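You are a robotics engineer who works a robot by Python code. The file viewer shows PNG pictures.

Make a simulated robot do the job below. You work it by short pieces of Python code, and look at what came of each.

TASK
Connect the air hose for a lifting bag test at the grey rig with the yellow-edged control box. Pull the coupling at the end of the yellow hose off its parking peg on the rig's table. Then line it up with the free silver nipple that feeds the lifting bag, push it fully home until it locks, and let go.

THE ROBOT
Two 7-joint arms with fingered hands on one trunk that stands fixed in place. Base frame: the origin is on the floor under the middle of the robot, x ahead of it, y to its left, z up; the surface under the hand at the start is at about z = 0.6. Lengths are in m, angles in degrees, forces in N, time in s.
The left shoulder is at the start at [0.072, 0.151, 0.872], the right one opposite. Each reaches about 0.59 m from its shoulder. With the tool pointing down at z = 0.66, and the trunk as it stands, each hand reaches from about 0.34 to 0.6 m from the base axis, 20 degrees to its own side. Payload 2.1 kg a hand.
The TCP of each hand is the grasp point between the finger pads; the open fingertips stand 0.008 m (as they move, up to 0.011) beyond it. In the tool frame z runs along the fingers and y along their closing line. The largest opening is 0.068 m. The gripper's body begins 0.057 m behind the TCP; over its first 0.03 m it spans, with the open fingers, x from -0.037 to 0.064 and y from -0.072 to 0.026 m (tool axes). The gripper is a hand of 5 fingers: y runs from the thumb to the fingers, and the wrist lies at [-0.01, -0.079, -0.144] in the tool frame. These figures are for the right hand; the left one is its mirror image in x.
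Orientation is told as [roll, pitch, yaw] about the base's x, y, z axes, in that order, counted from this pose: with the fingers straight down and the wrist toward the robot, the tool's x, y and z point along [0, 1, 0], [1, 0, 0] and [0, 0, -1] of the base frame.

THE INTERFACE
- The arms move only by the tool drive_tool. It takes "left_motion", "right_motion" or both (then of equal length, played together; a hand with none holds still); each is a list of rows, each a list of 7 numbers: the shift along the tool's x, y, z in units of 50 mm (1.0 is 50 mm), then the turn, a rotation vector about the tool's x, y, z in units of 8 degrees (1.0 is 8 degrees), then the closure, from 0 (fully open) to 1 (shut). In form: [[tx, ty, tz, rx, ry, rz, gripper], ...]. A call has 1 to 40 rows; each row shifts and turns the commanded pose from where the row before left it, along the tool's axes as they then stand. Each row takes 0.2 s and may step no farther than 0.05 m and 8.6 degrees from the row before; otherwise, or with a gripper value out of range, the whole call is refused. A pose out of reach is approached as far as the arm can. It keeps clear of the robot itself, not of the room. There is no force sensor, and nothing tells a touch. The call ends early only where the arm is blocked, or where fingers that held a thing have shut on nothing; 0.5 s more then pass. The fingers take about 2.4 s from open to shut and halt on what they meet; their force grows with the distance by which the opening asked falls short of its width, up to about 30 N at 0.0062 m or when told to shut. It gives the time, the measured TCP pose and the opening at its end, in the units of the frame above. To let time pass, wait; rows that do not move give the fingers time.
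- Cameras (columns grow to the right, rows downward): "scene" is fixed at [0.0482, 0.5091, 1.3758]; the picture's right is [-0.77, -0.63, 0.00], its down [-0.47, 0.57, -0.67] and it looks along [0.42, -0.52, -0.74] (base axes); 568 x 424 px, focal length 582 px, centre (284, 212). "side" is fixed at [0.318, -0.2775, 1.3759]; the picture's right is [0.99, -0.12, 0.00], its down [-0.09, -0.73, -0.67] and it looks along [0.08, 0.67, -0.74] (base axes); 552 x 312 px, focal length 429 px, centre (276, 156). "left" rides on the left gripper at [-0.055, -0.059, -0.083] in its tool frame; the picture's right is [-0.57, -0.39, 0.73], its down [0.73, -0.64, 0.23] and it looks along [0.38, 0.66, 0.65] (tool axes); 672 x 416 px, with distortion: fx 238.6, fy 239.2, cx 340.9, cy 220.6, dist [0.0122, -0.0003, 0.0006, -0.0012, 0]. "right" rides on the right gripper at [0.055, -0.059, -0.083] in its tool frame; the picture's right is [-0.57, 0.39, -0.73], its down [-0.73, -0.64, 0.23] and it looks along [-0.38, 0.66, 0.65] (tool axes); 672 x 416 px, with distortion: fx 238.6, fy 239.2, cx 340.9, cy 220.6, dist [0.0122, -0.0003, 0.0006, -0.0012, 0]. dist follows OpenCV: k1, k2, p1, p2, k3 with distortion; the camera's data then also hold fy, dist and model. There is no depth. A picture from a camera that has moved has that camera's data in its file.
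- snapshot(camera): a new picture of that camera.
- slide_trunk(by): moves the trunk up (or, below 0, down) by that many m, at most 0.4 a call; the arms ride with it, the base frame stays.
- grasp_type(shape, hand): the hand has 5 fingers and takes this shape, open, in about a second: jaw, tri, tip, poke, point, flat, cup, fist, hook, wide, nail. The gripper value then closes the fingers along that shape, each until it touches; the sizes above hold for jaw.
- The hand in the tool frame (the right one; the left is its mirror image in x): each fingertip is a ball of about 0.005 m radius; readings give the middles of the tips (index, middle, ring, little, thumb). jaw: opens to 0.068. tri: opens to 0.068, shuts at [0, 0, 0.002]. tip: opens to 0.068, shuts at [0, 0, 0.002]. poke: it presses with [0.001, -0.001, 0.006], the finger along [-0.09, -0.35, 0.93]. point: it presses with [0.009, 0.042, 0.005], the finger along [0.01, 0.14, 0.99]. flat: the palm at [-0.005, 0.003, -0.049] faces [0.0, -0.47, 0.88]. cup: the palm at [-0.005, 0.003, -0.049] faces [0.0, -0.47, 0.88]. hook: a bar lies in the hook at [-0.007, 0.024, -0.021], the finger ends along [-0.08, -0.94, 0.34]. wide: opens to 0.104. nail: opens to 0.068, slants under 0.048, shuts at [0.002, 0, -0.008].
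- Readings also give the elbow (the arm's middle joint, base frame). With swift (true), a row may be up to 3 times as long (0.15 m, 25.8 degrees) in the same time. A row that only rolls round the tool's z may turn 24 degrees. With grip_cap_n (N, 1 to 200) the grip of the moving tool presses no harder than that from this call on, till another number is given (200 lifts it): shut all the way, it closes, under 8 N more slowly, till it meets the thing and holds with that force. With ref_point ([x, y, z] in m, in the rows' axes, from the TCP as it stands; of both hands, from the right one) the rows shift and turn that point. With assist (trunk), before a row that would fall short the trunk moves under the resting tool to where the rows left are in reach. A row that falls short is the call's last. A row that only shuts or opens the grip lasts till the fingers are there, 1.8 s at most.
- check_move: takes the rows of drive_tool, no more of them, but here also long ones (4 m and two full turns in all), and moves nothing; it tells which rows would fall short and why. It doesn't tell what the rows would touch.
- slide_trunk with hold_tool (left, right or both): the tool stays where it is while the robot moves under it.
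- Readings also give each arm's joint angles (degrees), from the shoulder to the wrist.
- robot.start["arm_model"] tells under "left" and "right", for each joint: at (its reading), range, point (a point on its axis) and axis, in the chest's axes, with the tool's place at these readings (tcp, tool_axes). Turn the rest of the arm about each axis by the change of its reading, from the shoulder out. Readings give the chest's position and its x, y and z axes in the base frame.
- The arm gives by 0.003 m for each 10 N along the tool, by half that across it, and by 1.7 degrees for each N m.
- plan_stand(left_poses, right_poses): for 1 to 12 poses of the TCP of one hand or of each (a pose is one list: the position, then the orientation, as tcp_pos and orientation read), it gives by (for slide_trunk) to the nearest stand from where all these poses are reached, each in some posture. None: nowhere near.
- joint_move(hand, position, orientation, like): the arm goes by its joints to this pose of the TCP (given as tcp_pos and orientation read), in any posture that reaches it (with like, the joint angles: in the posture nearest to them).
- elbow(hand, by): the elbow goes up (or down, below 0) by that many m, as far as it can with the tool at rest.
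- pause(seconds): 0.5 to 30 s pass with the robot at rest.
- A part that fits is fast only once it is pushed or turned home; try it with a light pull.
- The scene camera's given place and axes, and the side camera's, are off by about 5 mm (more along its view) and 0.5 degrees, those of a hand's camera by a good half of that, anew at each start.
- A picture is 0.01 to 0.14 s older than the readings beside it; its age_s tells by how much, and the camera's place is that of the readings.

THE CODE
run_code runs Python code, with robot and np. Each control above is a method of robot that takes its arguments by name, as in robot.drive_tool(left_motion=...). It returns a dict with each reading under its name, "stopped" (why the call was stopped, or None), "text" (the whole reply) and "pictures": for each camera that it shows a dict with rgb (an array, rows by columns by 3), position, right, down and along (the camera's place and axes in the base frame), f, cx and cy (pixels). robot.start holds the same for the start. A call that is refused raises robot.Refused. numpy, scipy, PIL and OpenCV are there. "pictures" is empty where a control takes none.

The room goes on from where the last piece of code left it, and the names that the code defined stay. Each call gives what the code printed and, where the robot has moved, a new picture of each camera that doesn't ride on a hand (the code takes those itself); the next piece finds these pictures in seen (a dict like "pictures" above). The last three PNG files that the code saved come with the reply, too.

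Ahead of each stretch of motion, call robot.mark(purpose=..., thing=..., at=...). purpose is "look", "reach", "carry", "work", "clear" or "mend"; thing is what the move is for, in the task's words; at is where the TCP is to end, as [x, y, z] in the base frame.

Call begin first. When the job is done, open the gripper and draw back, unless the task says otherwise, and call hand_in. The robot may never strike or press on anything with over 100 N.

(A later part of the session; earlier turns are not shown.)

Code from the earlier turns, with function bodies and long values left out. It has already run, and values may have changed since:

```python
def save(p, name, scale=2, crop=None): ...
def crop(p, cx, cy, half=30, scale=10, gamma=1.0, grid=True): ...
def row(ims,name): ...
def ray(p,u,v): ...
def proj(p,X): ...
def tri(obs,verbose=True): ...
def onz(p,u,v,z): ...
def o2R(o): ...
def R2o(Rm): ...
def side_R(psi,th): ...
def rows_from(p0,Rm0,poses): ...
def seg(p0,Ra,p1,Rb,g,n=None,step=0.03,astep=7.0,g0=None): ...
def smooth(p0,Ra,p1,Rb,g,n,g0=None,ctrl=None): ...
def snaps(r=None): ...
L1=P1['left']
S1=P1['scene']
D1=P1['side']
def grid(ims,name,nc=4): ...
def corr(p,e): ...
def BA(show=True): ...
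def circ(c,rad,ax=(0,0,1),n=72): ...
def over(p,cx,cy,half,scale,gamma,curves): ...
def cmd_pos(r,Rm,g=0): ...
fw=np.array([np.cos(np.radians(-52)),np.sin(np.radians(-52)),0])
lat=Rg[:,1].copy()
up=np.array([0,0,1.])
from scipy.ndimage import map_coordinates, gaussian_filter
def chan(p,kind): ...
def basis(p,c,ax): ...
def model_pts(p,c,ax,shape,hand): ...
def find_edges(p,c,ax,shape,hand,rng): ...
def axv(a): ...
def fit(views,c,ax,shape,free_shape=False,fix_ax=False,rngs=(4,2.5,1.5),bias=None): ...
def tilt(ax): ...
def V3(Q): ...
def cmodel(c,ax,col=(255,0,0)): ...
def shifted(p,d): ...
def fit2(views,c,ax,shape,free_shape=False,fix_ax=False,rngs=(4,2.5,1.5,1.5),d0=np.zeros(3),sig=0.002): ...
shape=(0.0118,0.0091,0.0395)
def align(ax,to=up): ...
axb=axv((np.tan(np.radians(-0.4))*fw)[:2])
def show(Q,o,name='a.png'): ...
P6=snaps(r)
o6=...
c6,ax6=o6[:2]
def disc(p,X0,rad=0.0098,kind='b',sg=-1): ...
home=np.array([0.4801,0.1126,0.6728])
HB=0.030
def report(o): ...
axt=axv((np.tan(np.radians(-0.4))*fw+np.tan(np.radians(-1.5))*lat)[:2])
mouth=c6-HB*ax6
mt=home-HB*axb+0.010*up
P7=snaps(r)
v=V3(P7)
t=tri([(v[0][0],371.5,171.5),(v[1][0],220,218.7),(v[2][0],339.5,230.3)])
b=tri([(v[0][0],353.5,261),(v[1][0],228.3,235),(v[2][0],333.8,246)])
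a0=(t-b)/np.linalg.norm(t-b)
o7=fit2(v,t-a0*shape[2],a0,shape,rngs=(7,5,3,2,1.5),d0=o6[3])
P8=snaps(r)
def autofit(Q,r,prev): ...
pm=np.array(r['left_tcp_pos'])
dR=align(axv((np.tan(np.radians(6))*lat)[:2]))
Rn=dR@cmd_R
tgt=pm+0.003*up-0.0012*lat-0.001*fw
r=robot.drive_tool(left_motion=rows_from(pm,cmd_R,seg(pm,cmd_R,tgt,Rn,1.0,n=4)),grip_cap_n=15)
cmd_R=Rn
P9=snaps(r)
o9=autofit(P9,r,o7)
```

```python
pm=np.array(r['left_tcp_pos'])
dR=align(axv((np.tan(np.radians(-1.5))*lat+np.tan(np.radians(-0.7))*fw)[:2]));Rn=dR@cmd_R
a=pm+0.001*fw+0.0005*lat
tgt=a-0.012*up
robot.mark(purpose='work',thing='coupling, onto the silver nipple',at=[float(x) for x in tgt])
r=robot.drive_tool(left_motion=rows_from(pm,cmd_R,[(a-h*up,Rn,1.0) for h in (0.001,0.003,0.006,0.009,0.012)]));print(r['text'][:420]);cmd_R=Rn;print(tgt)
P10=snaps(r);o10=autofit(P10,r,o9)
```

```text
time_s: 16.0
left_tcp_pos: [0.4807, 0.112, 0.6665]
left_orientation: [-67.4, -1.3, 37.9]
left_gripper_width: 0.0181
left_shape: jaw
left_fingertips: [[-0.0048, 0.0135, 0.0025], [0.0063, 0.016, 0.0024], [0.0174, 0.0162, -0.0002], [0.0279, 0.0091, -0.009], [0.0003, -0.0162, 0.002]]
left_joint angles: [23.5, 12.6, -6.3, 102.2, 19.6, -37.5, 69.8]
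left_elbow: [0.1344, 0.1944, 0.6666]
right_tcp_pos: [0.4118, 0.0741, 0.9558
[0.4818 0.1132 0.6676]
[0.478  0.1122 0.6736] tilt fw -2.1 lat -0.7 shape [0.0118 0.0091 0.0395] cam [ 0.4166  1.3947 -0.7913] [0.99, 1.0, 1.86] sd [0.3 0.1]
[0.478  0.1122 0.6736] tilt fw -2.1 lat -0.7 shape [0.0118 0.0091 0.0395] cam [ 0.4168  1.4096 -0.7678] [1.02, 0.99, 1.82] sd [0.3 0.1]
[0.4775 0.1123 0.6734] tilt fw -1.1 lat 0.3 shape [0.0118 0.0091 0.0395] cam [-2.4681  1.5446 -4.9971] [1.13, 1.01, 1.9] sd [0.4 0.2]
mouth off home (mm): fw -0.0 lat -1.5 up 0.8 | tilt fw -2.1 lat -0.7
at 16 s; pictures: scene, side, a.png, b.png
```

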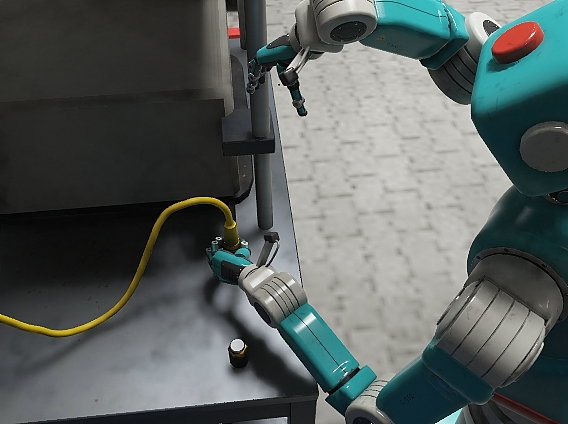

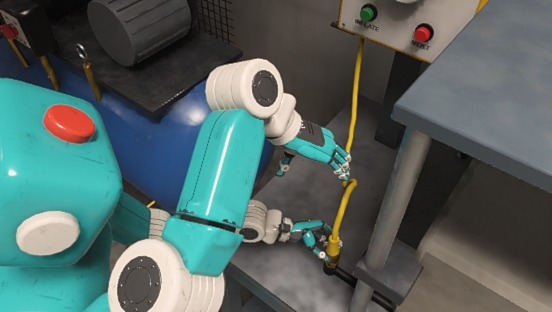

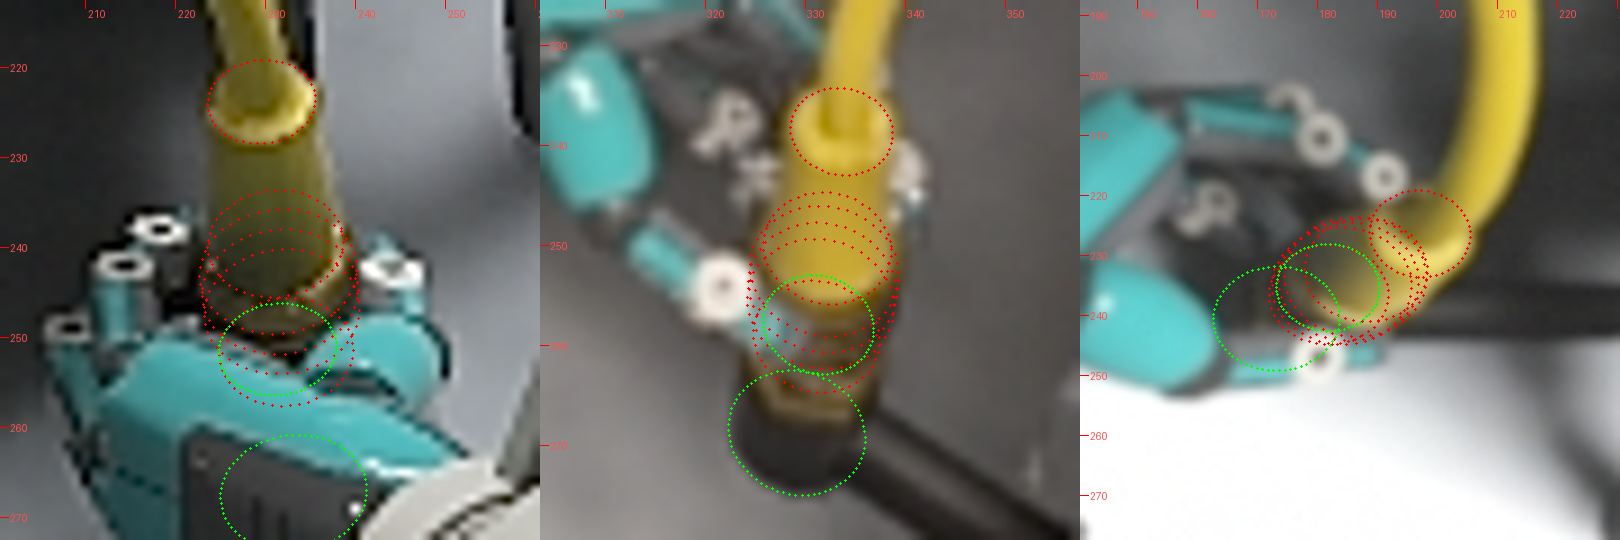

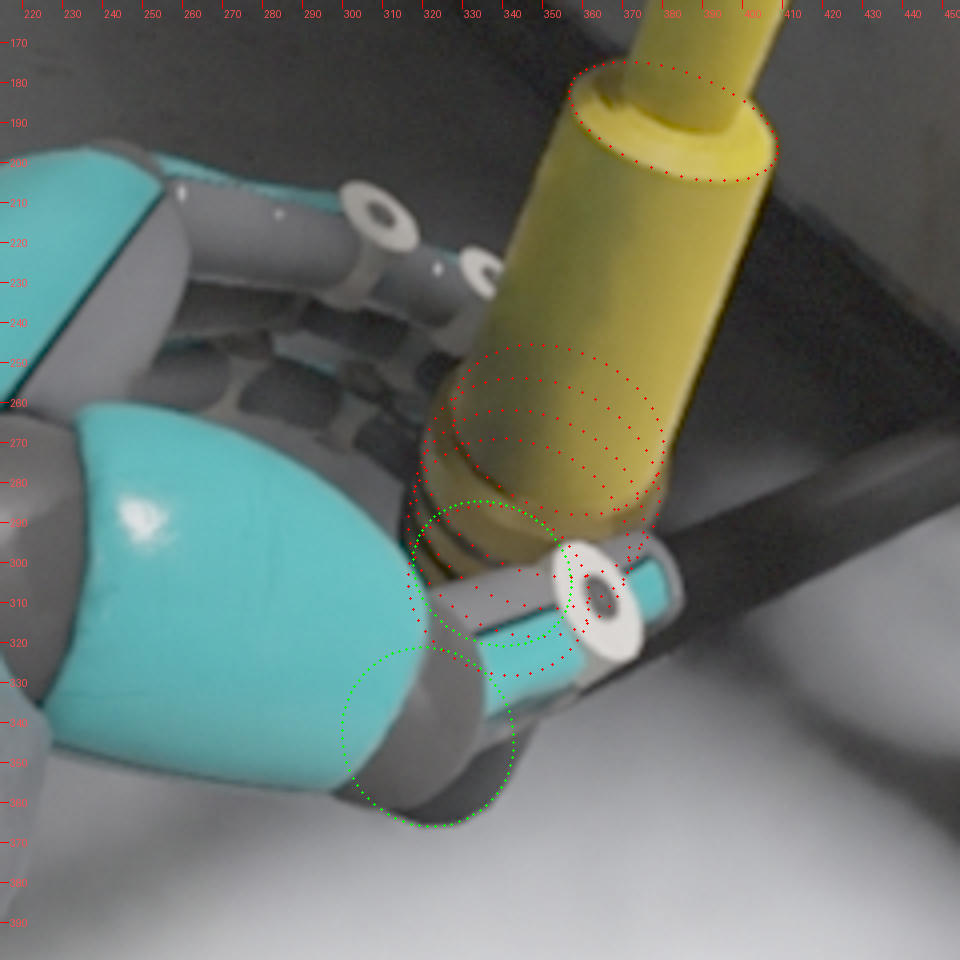

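```python
pm=np.array(r['left_tcp_pos']);seat_p=pm.copy()
a=pm+0.001*lat+0.0003*fw
tgt=a-0.006*up
robot.mark(purpose='work',thing='coupling, pushed home on the nipple',at=[float(x) for x in tgt])
r=robot.drive_tool(left_motion=rows_from(pm,cmd_R,[(a-h*up,cmd_R,1.0) for h in (0.002,0.004,0.006)]));print(r['text']);print(tgt)
P11=snaps(r);o11=autofit(P11,r,o10)
```

```text
time_s: 16.9
left_tcp_pos: [0.4811, 0.1127, 0.6623]
left_orientation: [-67.6, -1.4, 38.0]
left_gripper_width: 0.0181
left_shape: jaw
left_fingertips: [[-0.0048, 0.0135, 0.0025], [0.0078, 0.0154, 0.0021], [0.017, 0.0145, 0.0003], [0.0279, 0.0091, -0.009], [-0.0038, -0.016, 0.0019]]
left_joint angles: [23.5, 12.7, -6.5, 100.8, 20.0, -35.9, 69.3]
left_elbow: [0.1344, 0.1944, 0.6666]
right_tcp_pos: [0.4112, 0.0738, 0.9561]
right_orientation: [0.0, 0.1, 0.0]
right_gripper_width: 0.0678
right_shape: jaw
right_fingertips: [[0.0042, 0.0381, 0.0025], [-0.0067, 0.0387, 0.0036], [-0.0181, 0.0392, 0.0002], [-0.0279, 0.0369, -0.011], [-0.0001, -0.0394, 0.0012]]
right_joint angles: [138.0, -10.5, -73.5, 46.9, -103.6, 100.5, -124.3]
right_elbow: [0.2416, -0.0861, 1.0016]
left joints allow a turn about the tool's z of: [110.0, -160.0]
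trunk travel left (down, up): [-0.115, 0.788]
chest position: [0.0569, 0.0004, 0.8766]
chest axes: [[0.9717, -0.0002, -0.2363], [0.0, 1.0, -0.0009], [0.2363, 0.0009, 0.9717]]
[0.4817 0.1124 0.6605]
[0.4801 0.1121 0.672 ] tilt fw -1.0 lat -0.1 shape [0.0118 0.0091 0.0395] cam [ 1.6262  0.4072 -1.4091] [1.25, 0.93, 1.83] sd [0.3 0.2]
[0.4802 0.1121 0.6725] tilt fw -1.0 lat -0.1 shape [0.0118 0.0091 0.0395] cam [ 1.6948  0.3774 -0.9339] [1.23, 1.07, 1.85] sd [0.3 0.2]
[0.4794 0.1121 0.6718] tilt fw 0.6 lat 1.6 shape [0.0118 0.0091 0.0395] cam [-1.0499  0.5627 -5.06  ] [1.35, 1.06, 1.88] sd [0.4 0.2]
mouth off home (mm): fw 0.8 lat -0.2 up -0.3 | tilt fw -1.0 lat -0.1
at 17 s; pictures: scene, side, a.png, b.png
```

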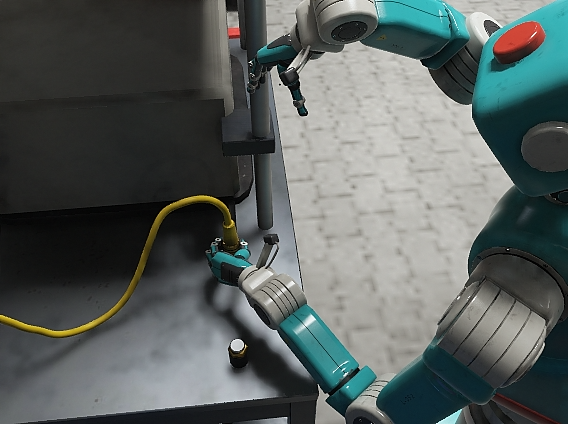

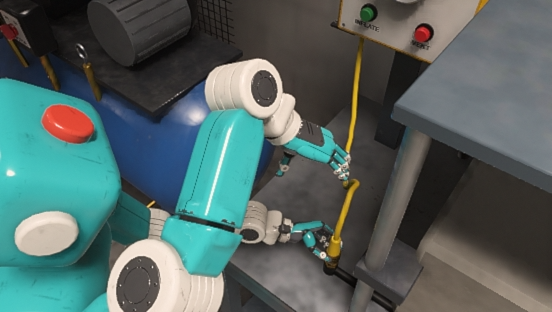

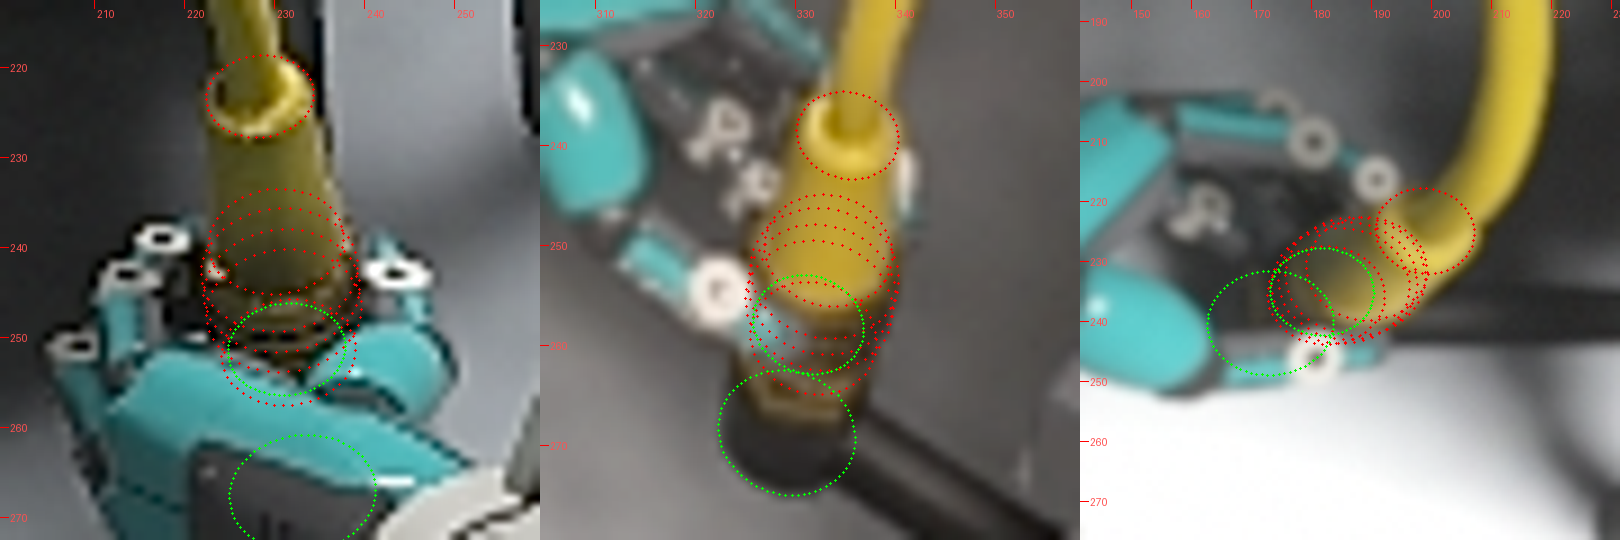

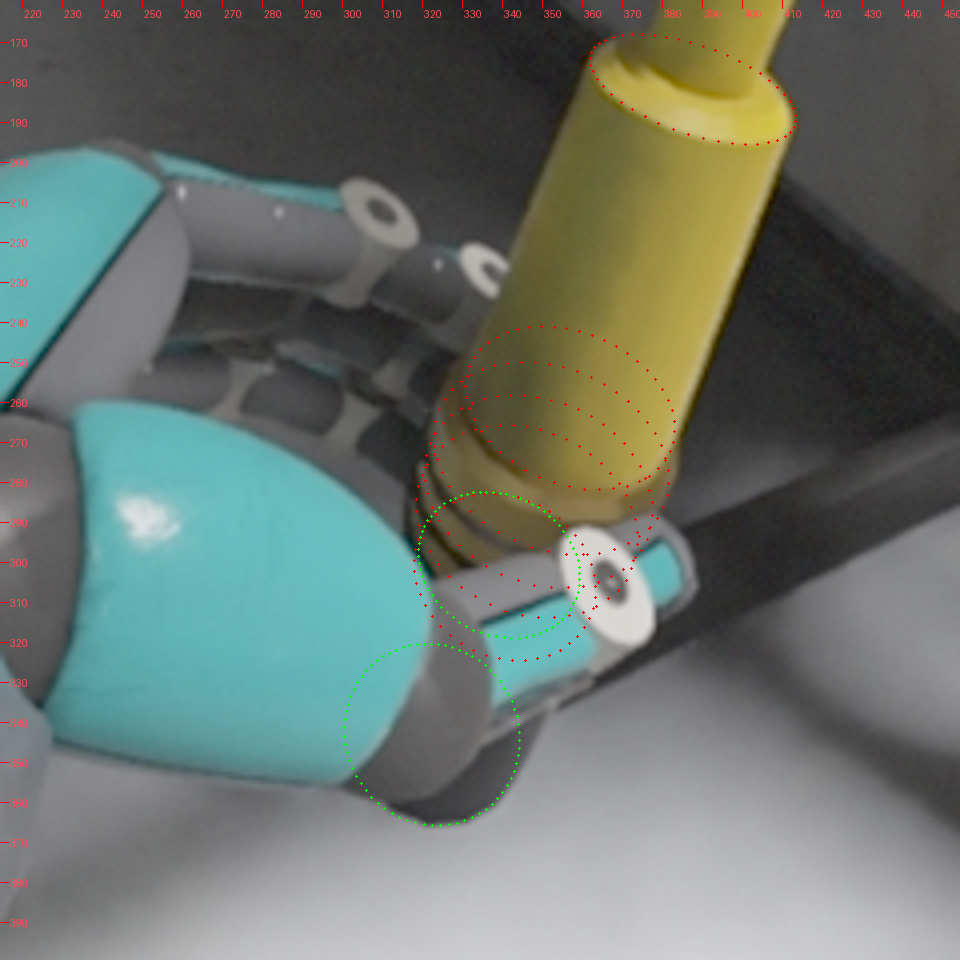

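```python
pm=np.array(r['left_tcp_pos'])
tgt=pm-0.004*up
robot.mark(purpose='work',thing='coupling, pushed home on the nipple',at=[float(x) for x in tgt])
r=robot.drive_tool(left_motion=rows_from(pm,cmd_R,[(pm-h*up,cmd_R,1.0) for h in (0.001,0.0025,0.004)]),grip_cap_n=26);print(r['text'][:420]);print(tgt)
P12=snaps(r);o12=autofit(P12,r,o11)
row([crop(Q['scene'],230,225,25,8,0.7) for Q in (P10,P11,P12)],'c.png')
```

```text
time_s: 17.7
left_tcp_pos: [0.4816, 0.1121, 0.6618]
left_orientation: [-67.8, -1.7, 37.9]
left_gripper_width: 0.0153
left_shape: jaw
left_fingertips: [[-0.0057, 0.0146, 0.0039], [0.0076, 0.015, 0.003], [0.0181, 0.0138, 0.0005], [0.0275, 0.0081, -0.0095], [-0.0037, -0.0151, 0.0022]]
left_joint angles: [23.6, 12.7, -6.7, 99.8, 20.2, -34.6, 69.0]
left_elbow: [0.1344, 0.1944, 0.6666]
right_tcp_pos: [0.4107, 0.0735, 0.955
[0.4811 0.1127 0.6583]
[0.4799 0.1122 0.6724] tilt fw -0.2 lat 0.6 shape [0.0118 0.0091 0.0395] cam [ 4.1745 -0.9789  0.7753] [1.27, 1.0, 1.3] sd [0.4 0.2]
[0.4801 0.1121 0.6728] tilt fw -0.9 lat 0.1 shape [0.0118 0.0091 0.0395] cam [ 1.8851 -0.7701 -0.994 ] [1.11, 1.05, 1.33] sd [0.3 0.1]
[0.4801 0.1121 0.6728] tilt fw -0.9 lat 0.1 shape [0.0118 0.0091 0.0395] cam [ 1.8861 -0.7776 -1.0112] [1.14, 1.04, 1.33] sd [0.3 0.1]
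mouth off home (mm): fw 0.7 lat -0.3 up 0.0 | tilt fw -0.9 lat 0.1
at 18 s; pictures: scene, side, a.png, b.png, c.png
```

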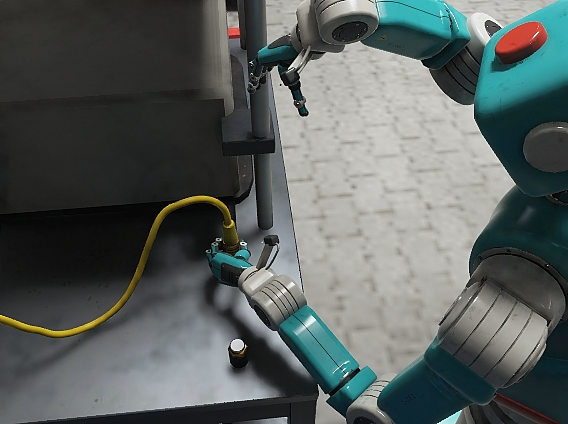

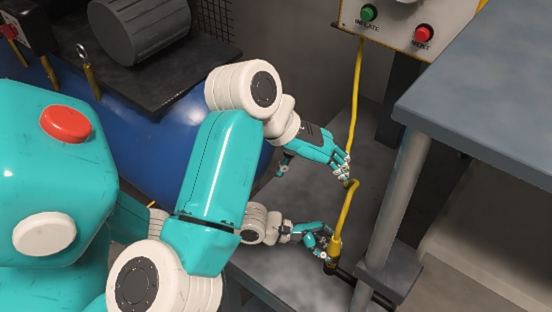

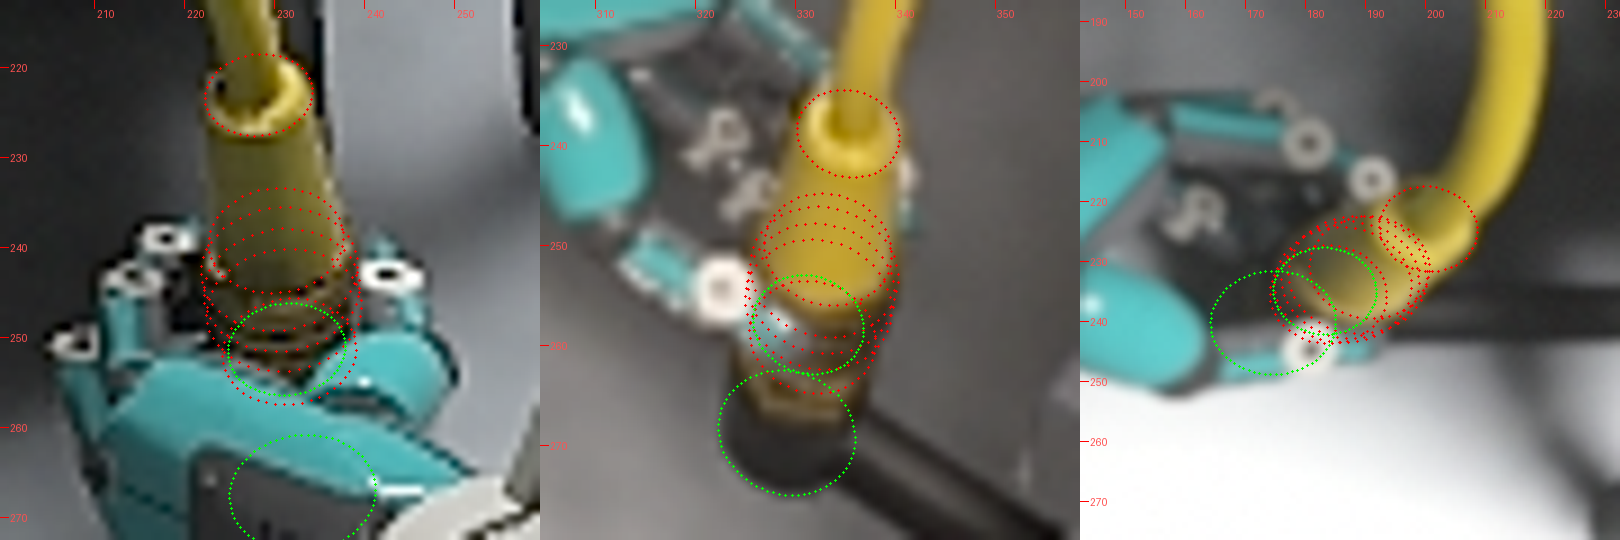

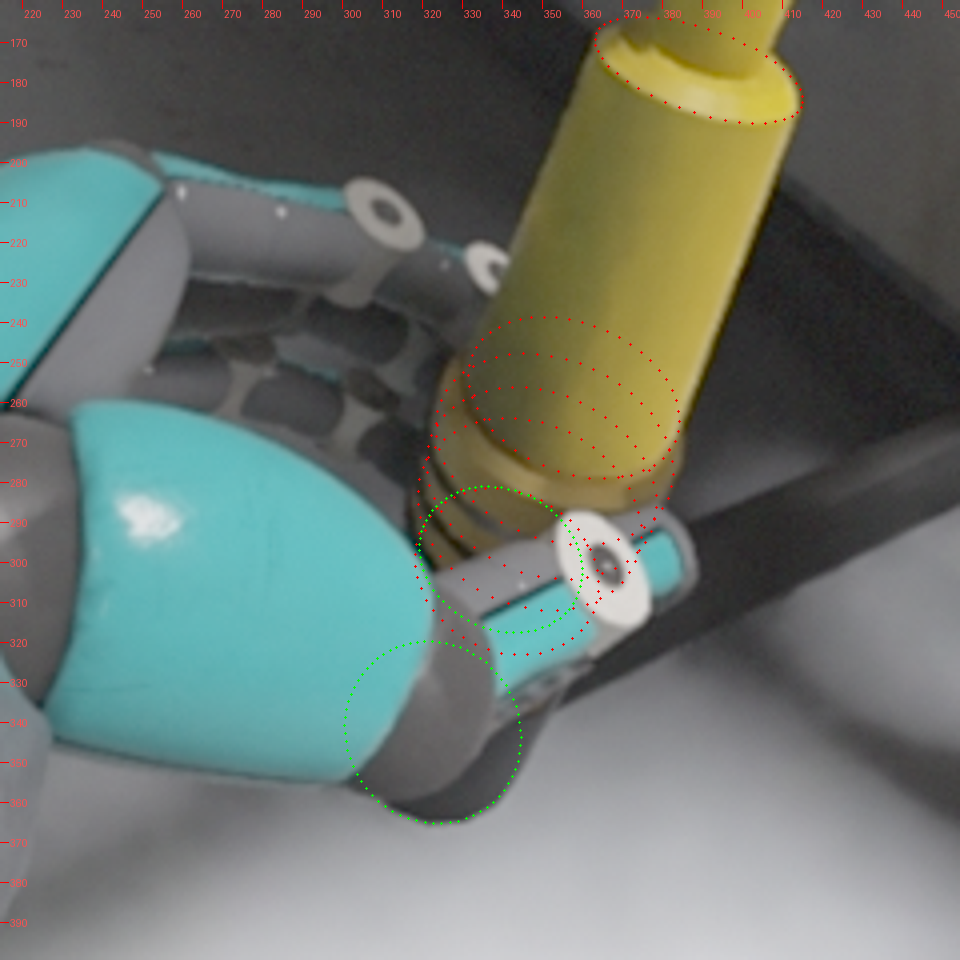

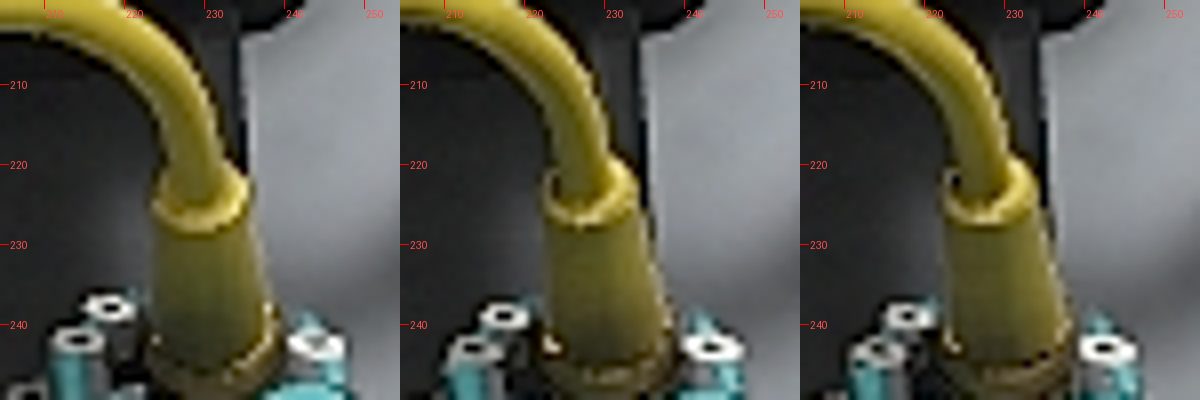

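```python
pm=np.array(r['left_tcp_pos'])
robot.mark(purpose='work',thing='coupling, light pull to check the lock',at=[float(pm[0]),float(pm[1]),float(seat_p[2]+0.002)])
r=robot.drive_tool(left_motion=rows_from(pm,cmd_R,[(pm+h*up,cmd_R,1.0) for h in (0.004,0.008,0.011,0.0125)]),grip_cap_n=15);print(r['text'])
P13=snaps(r);o13=autofit(P13,r,o12)
grid([crop(Q['scene'],230,230,25,8,0.7) for Q in (P10,P12,P13)]+[crop(Q['left'],345,260,100,2,0.55) for Q in (P10,P12,P13)],'c.png',3)
```

```text
time_s: 18.9
left_tcp_pos: [0.4834, 0.1118, 0.6671]
left_orientation: [-67.3, -1.0, 37.9]
left_gripper_width: 0.0146
left_shape: jaw
left_fingertips: [[-0.0036, 0.014, 0.003], [0.0065, 0.0152, 0.0026], [0.0183, 0.0152, 0.0007], [0.0275, 0.0081, -0.0095], [0.0017, -0.016, 0.0019]]
left_joint angles: [23.9, 12.3, -6.2, 102.2, 19.4, -38.0, 69.7]
left_elbow: [0.1343, 0.1951, 0.6662]
right_tcp_pos: [0.4126, 0.0748, 0.956]
right_orientation: [0.0, 0.2, 0.0]
right_gripper_width: 0.0678
right_shape: jaw
right_fingertips: [[0.0042, 0.0381, 0.0025], [-0.0067, 0.0387, 0.0036], [-0.0181, 0.0392, 0.0002], [-0.0279, 0.0369, -0.011], [-0.0001, -0.0394, 0.0012]]
right_joint angles: [138.2, -10.4, -73.4, 47.3, -103.5, 100.8, -124.0]
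right_elbow: [0.2403, -0.0878, 0.9992]
left joints allow a turn about the tool's z of: [120.0, -160.0]
trunk travel left (down, up): [-0.115, 0.788]
chest position: [0.0586, 0.0011, 0.8754]
chest axes: [[0.9711, -0.0003, -0.2386], [0.0, 1.0, -0.0013], [0.2386, 0.0013, 0.9711]]
[0.4797 0.1119 0.672 ] tilt fw -0.3 lat 0.5 shape [0.0118 0.0091 0.0395] cam [ 1.4964  2.001  -1.8151] [1.06, 0.97, 1.72] sd [0.3 0.1]
[0.4786 0.1122 0.6719] tilt fw 2.2 lat 2.7 shape [0.0118 0.0091 0.0395] cam [-0.1819  2.1557 -4.3826] [1.03, 0.89, 2.02] sd [0.4 0.2]
[0.4789 0.1121 0.672 ] tilt fw 1.5 lat 2.3 shape [0.0118 0.0091 0.0395] cam [-2.6596  2.3237 -7.0704] [1.32, 0.84, 1.86] sd [0.5 0.2]
mouth off home (mm): fw 0.3 lat -1.0 up -0.8 | tilt fw -0.3 lat 0.5
at 19 s; pictures: scene, side, a.png, b.png, c.png
```

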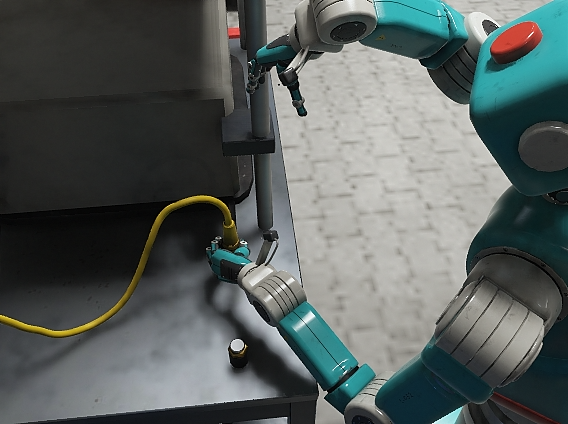

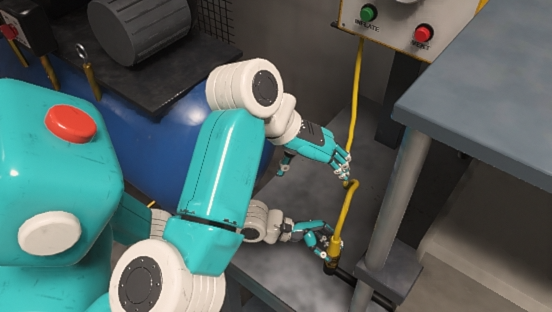

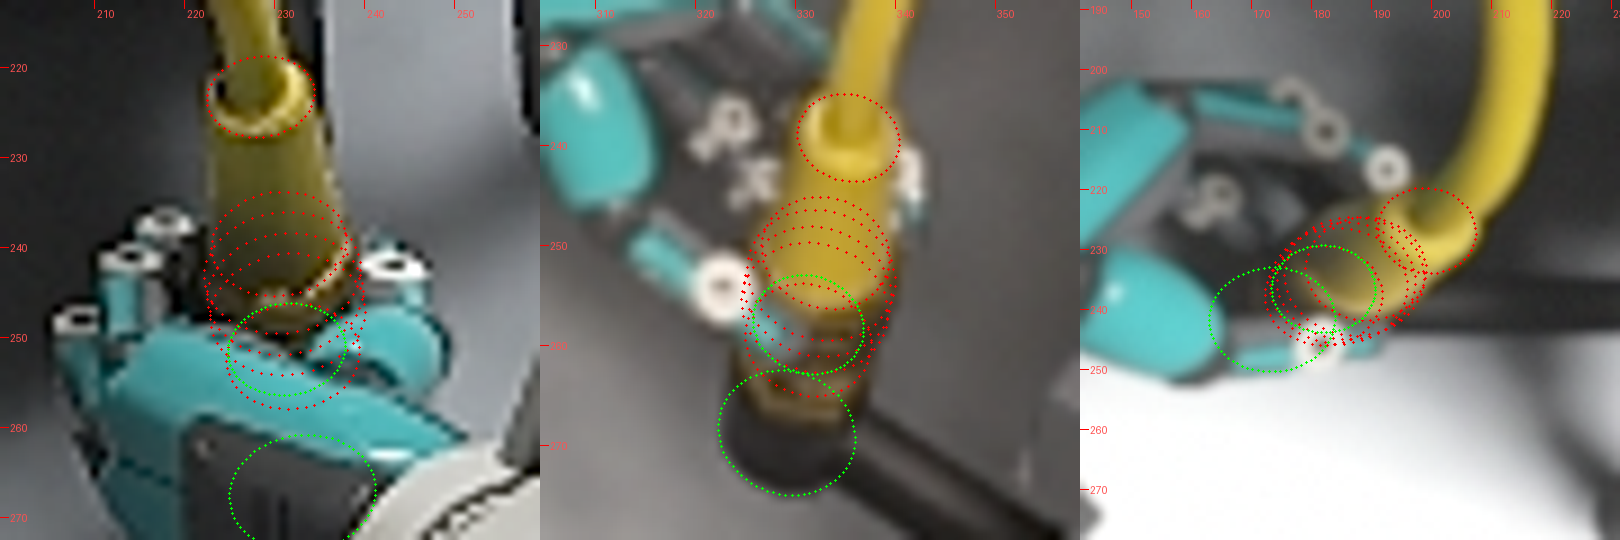

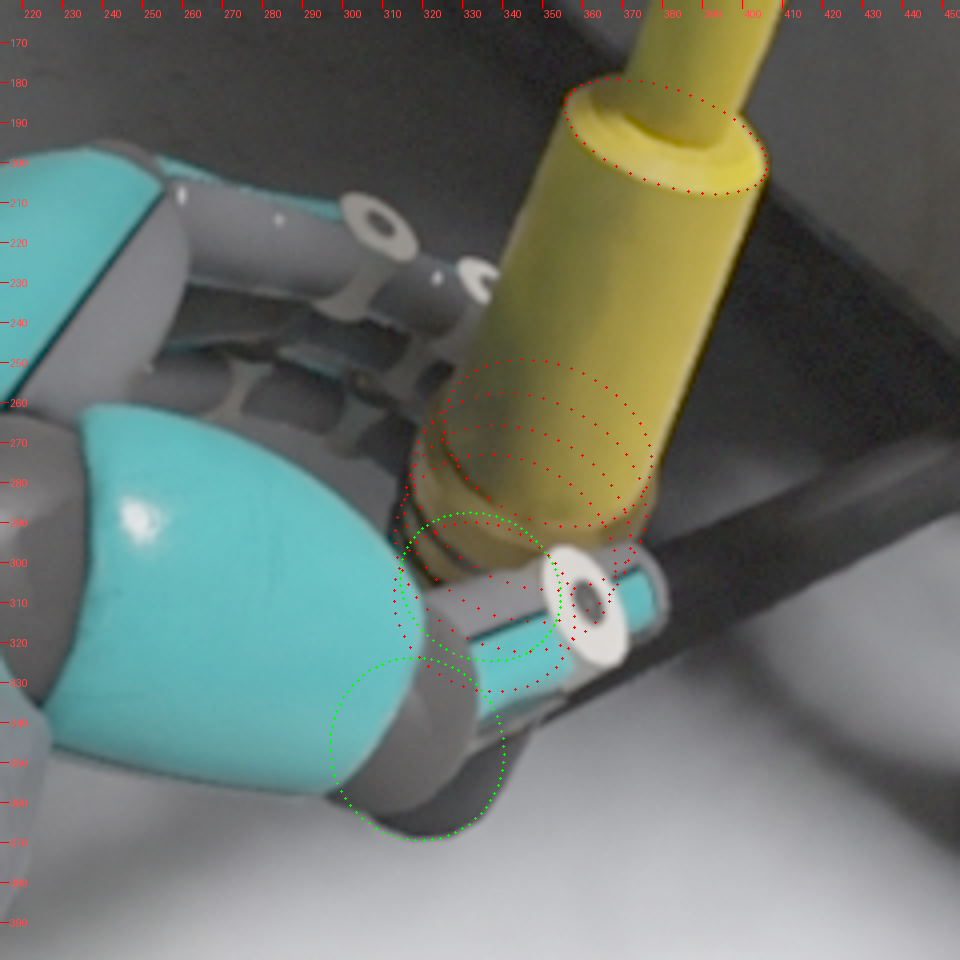

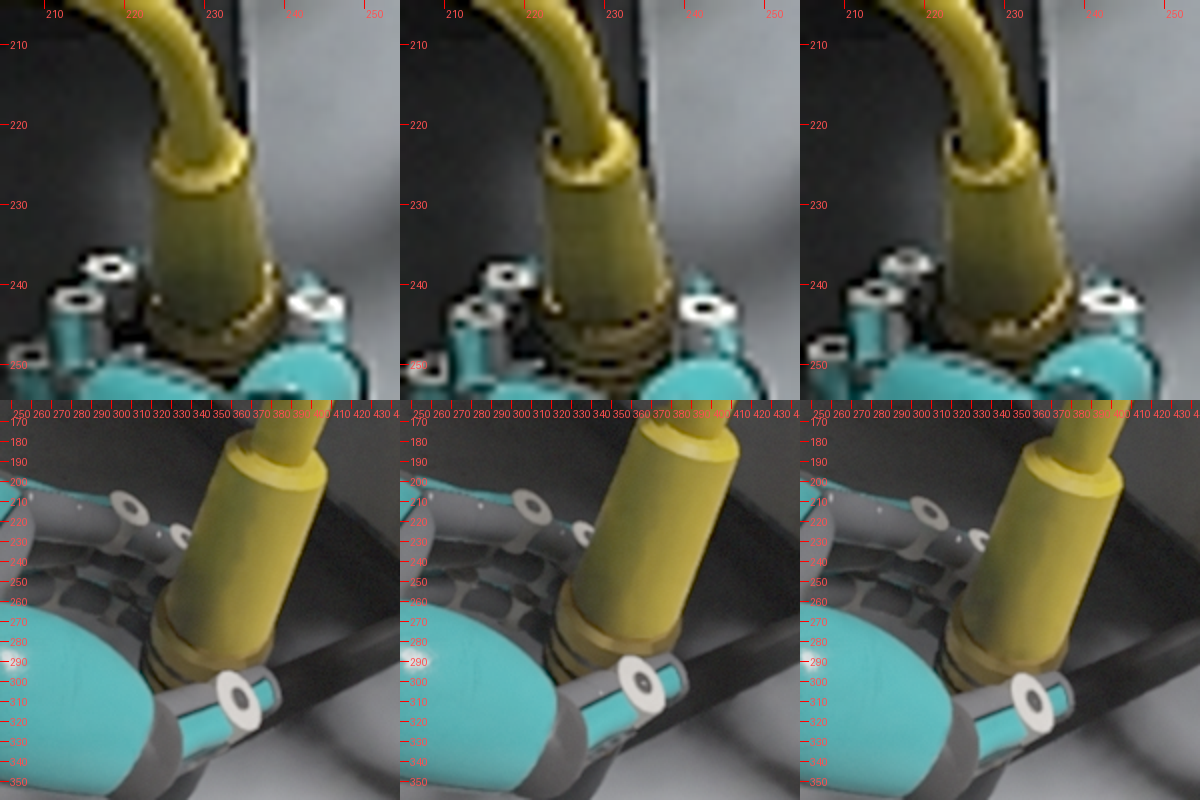

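```python
pm=np.array(r['left_tcp_pos']);a=pm-0.0025*up
end=a-0.11*fw+0.08*up-0.01*lat
poses=[(a,cmd_R,0.8),(a,cmd_R,0.25)]+smooth(a,cmd_R,end,cmd_R,0.0,8,g0=0.25,ctrl=a-0.075*cmd_R[:,2])
rows=rows_from(pm,cmd_R,poses)
chk=robot.check_move(left_motion=rows)['text'];print(chk)
if chk.startswith('every row'):
    robot.mark(purpose='clear',thing='coupling, locked on the nipple',at=[float(x) for x in end])
    r=robot.drive_tool(left_motion=rows);print(r['text'][:420])
    P14=snaps(r);v=V3(P14)
    o14=fit2(v,home,up,shape);report(o14)
    u=proj(v[0][0],home-0.01*up)[0]
    row([crop(P14['left'],u[0],u[1],55,7,0.55),crop(L1,420,270,77,5,0.55)],'a.png')
    row([crop(P14['scene'],231,245,35,6,0.7),crop(S1,237,340,35,6,0.7),crop(P14['side'],332,255,26,8,0.7),crop(D1,262,208,26,8,0.7)],'b.png')
    save(P14['left'],'left.png',2)
```

```text
every row is in reach
left fingertips at the last pose, as now bent (base frame): [[0.42, 0.197, 0.75], [0.419, 0.202, 0.74], [0.415, 0.206, 0.73], [0.402, 0.213, 0.725], [0.395, 0.182, 0.744]]
time_s: 22.1
left_tcp_pos: [0.4072, 0.1926, 0.7464]
left_orientation: [-67.4, -1.1, 38.0]
left_gripper_width: 0.0648
left_shape: jaw
left_fingertips: [[-0.0043, 0.036, 0.0028], [0.0077, 0.0371, 0.0027], [0.018, 0.0393, 0.0002], [0.0276, 0.0373, -0.0119], [0.0001, -0.0389, 0.0013]]
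left_joint angles: [8.6, 33.8, 13.9, 130.1, 40.6, -52.0, 76.9]
left_elbow: [0.0788, 0.2775, 0.6949]
right_tcp_pos: [0.4122, 0.0746, 0.9559
[0.4801 0.1119 0.6726] tilt fw -1.6 lat -0.4 shape [0.0118 0.0091 0.0395] cam [ 3.3202 -1.0626 -4.0374] [0.76, 0.9, 0.95] sd [0.4 0.3]
mouth off home (mm): fw 1.2 lat -0.2 up -0.2 | tilt fw -1.6 lat -0.4
at 22 s; pictures: scene, side, a.png, b.png, left.png
```

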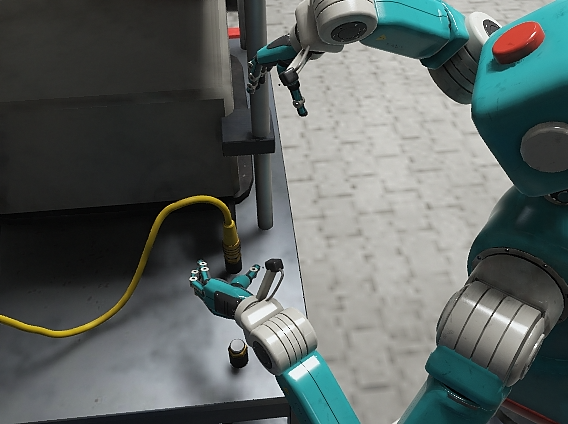

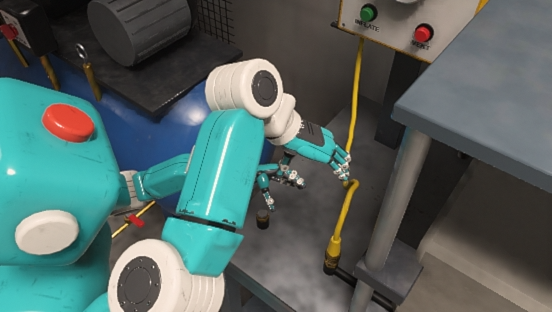

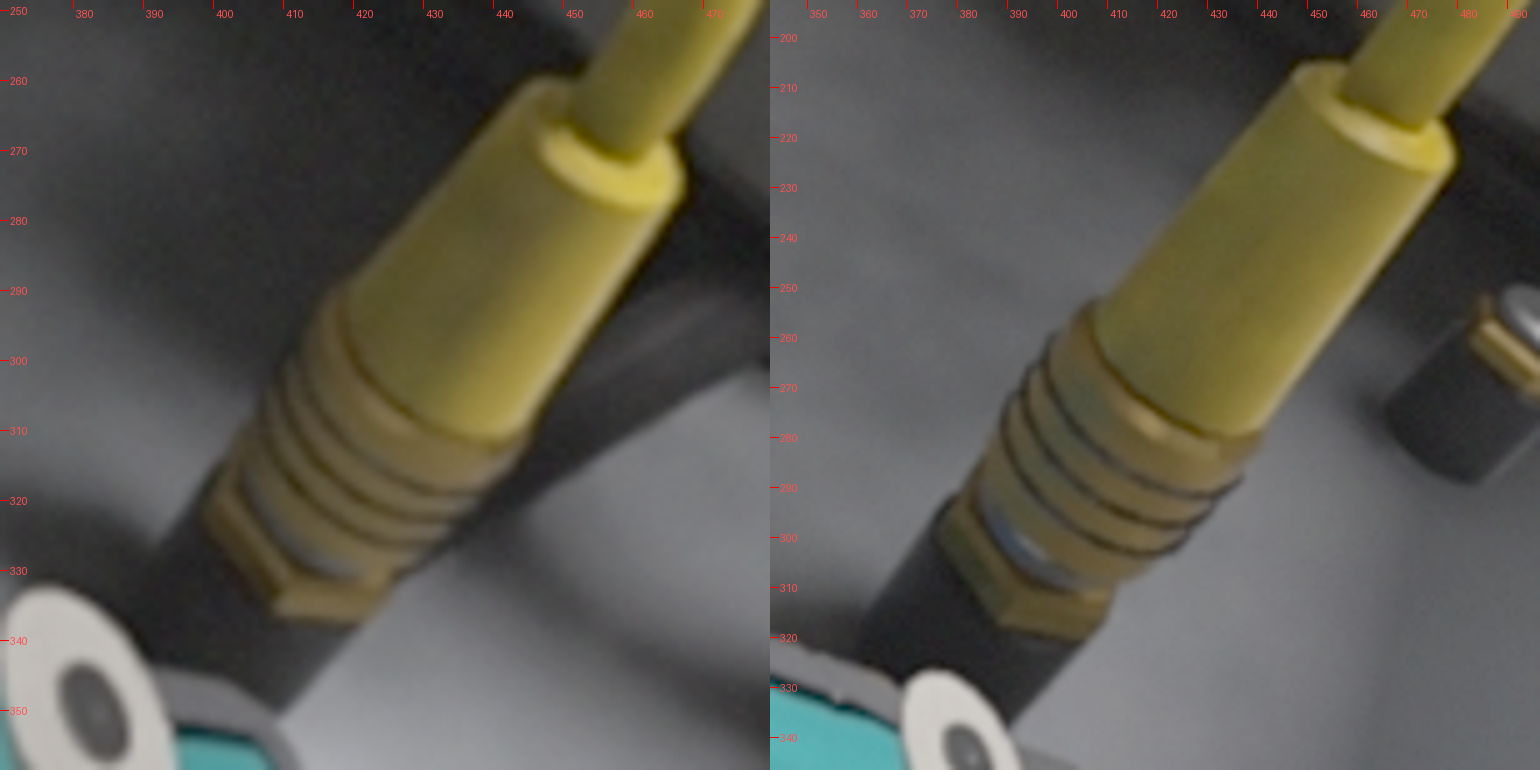

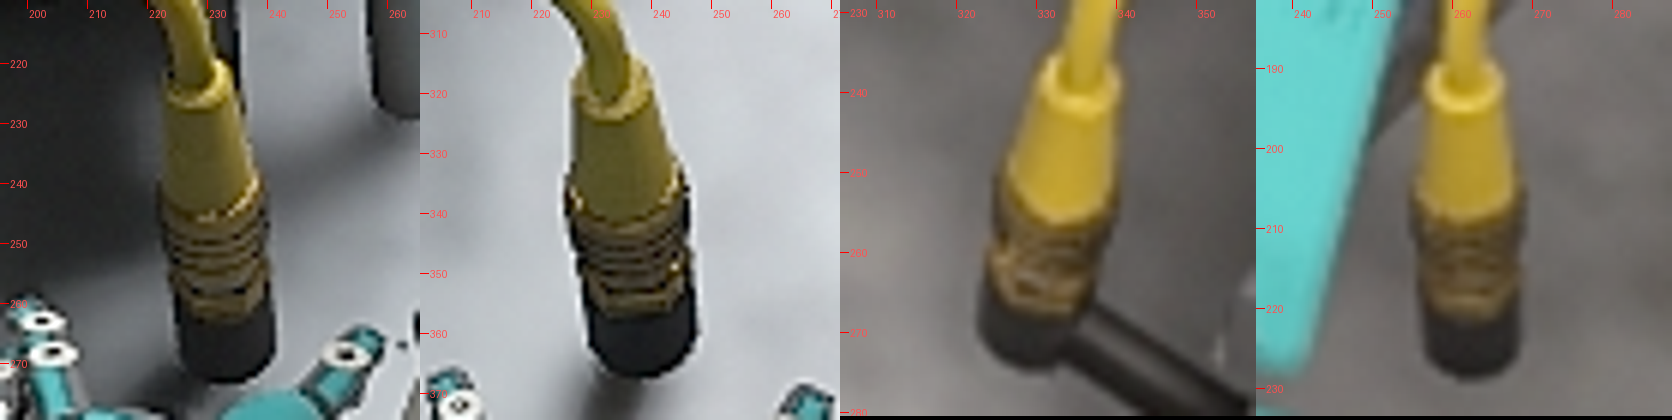

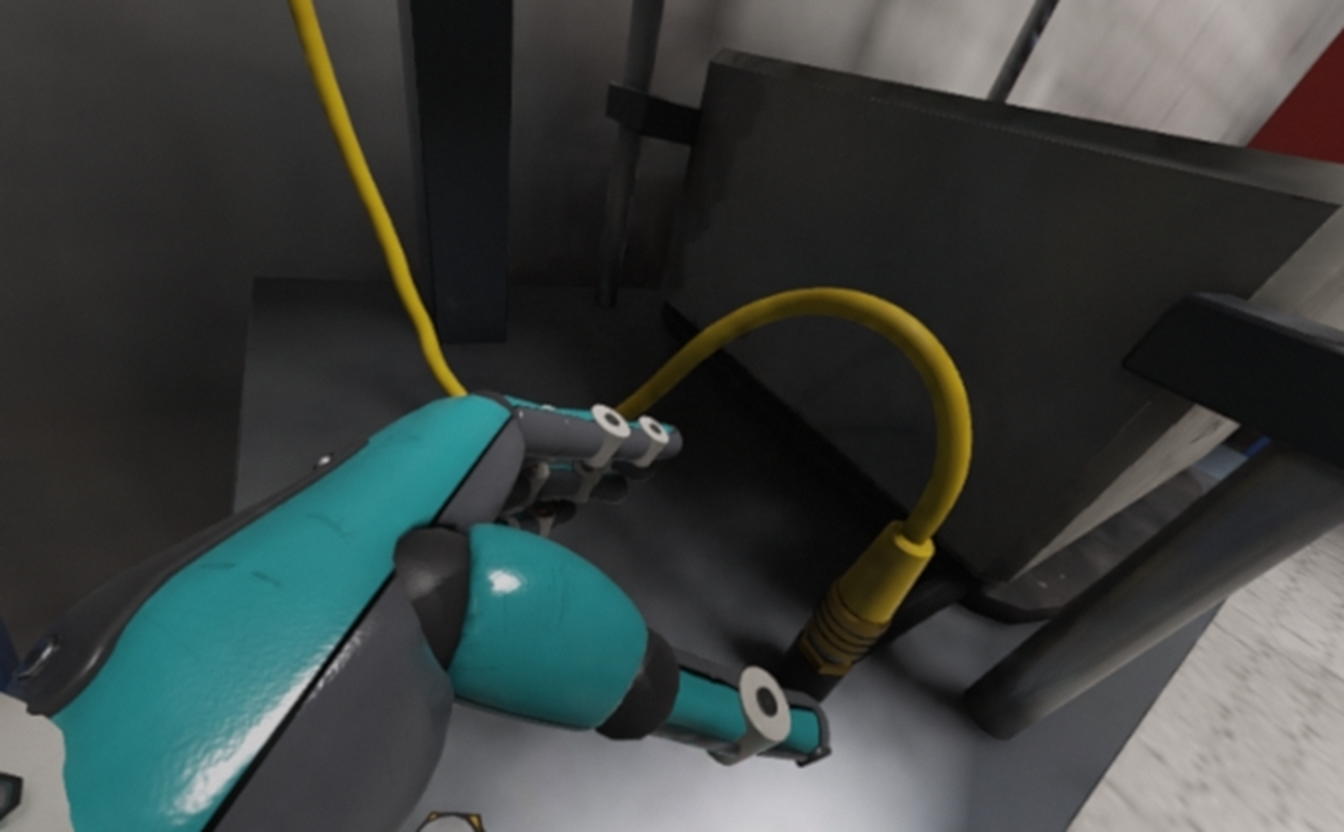

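Request:
hand_in()

```text
Handed in.
```

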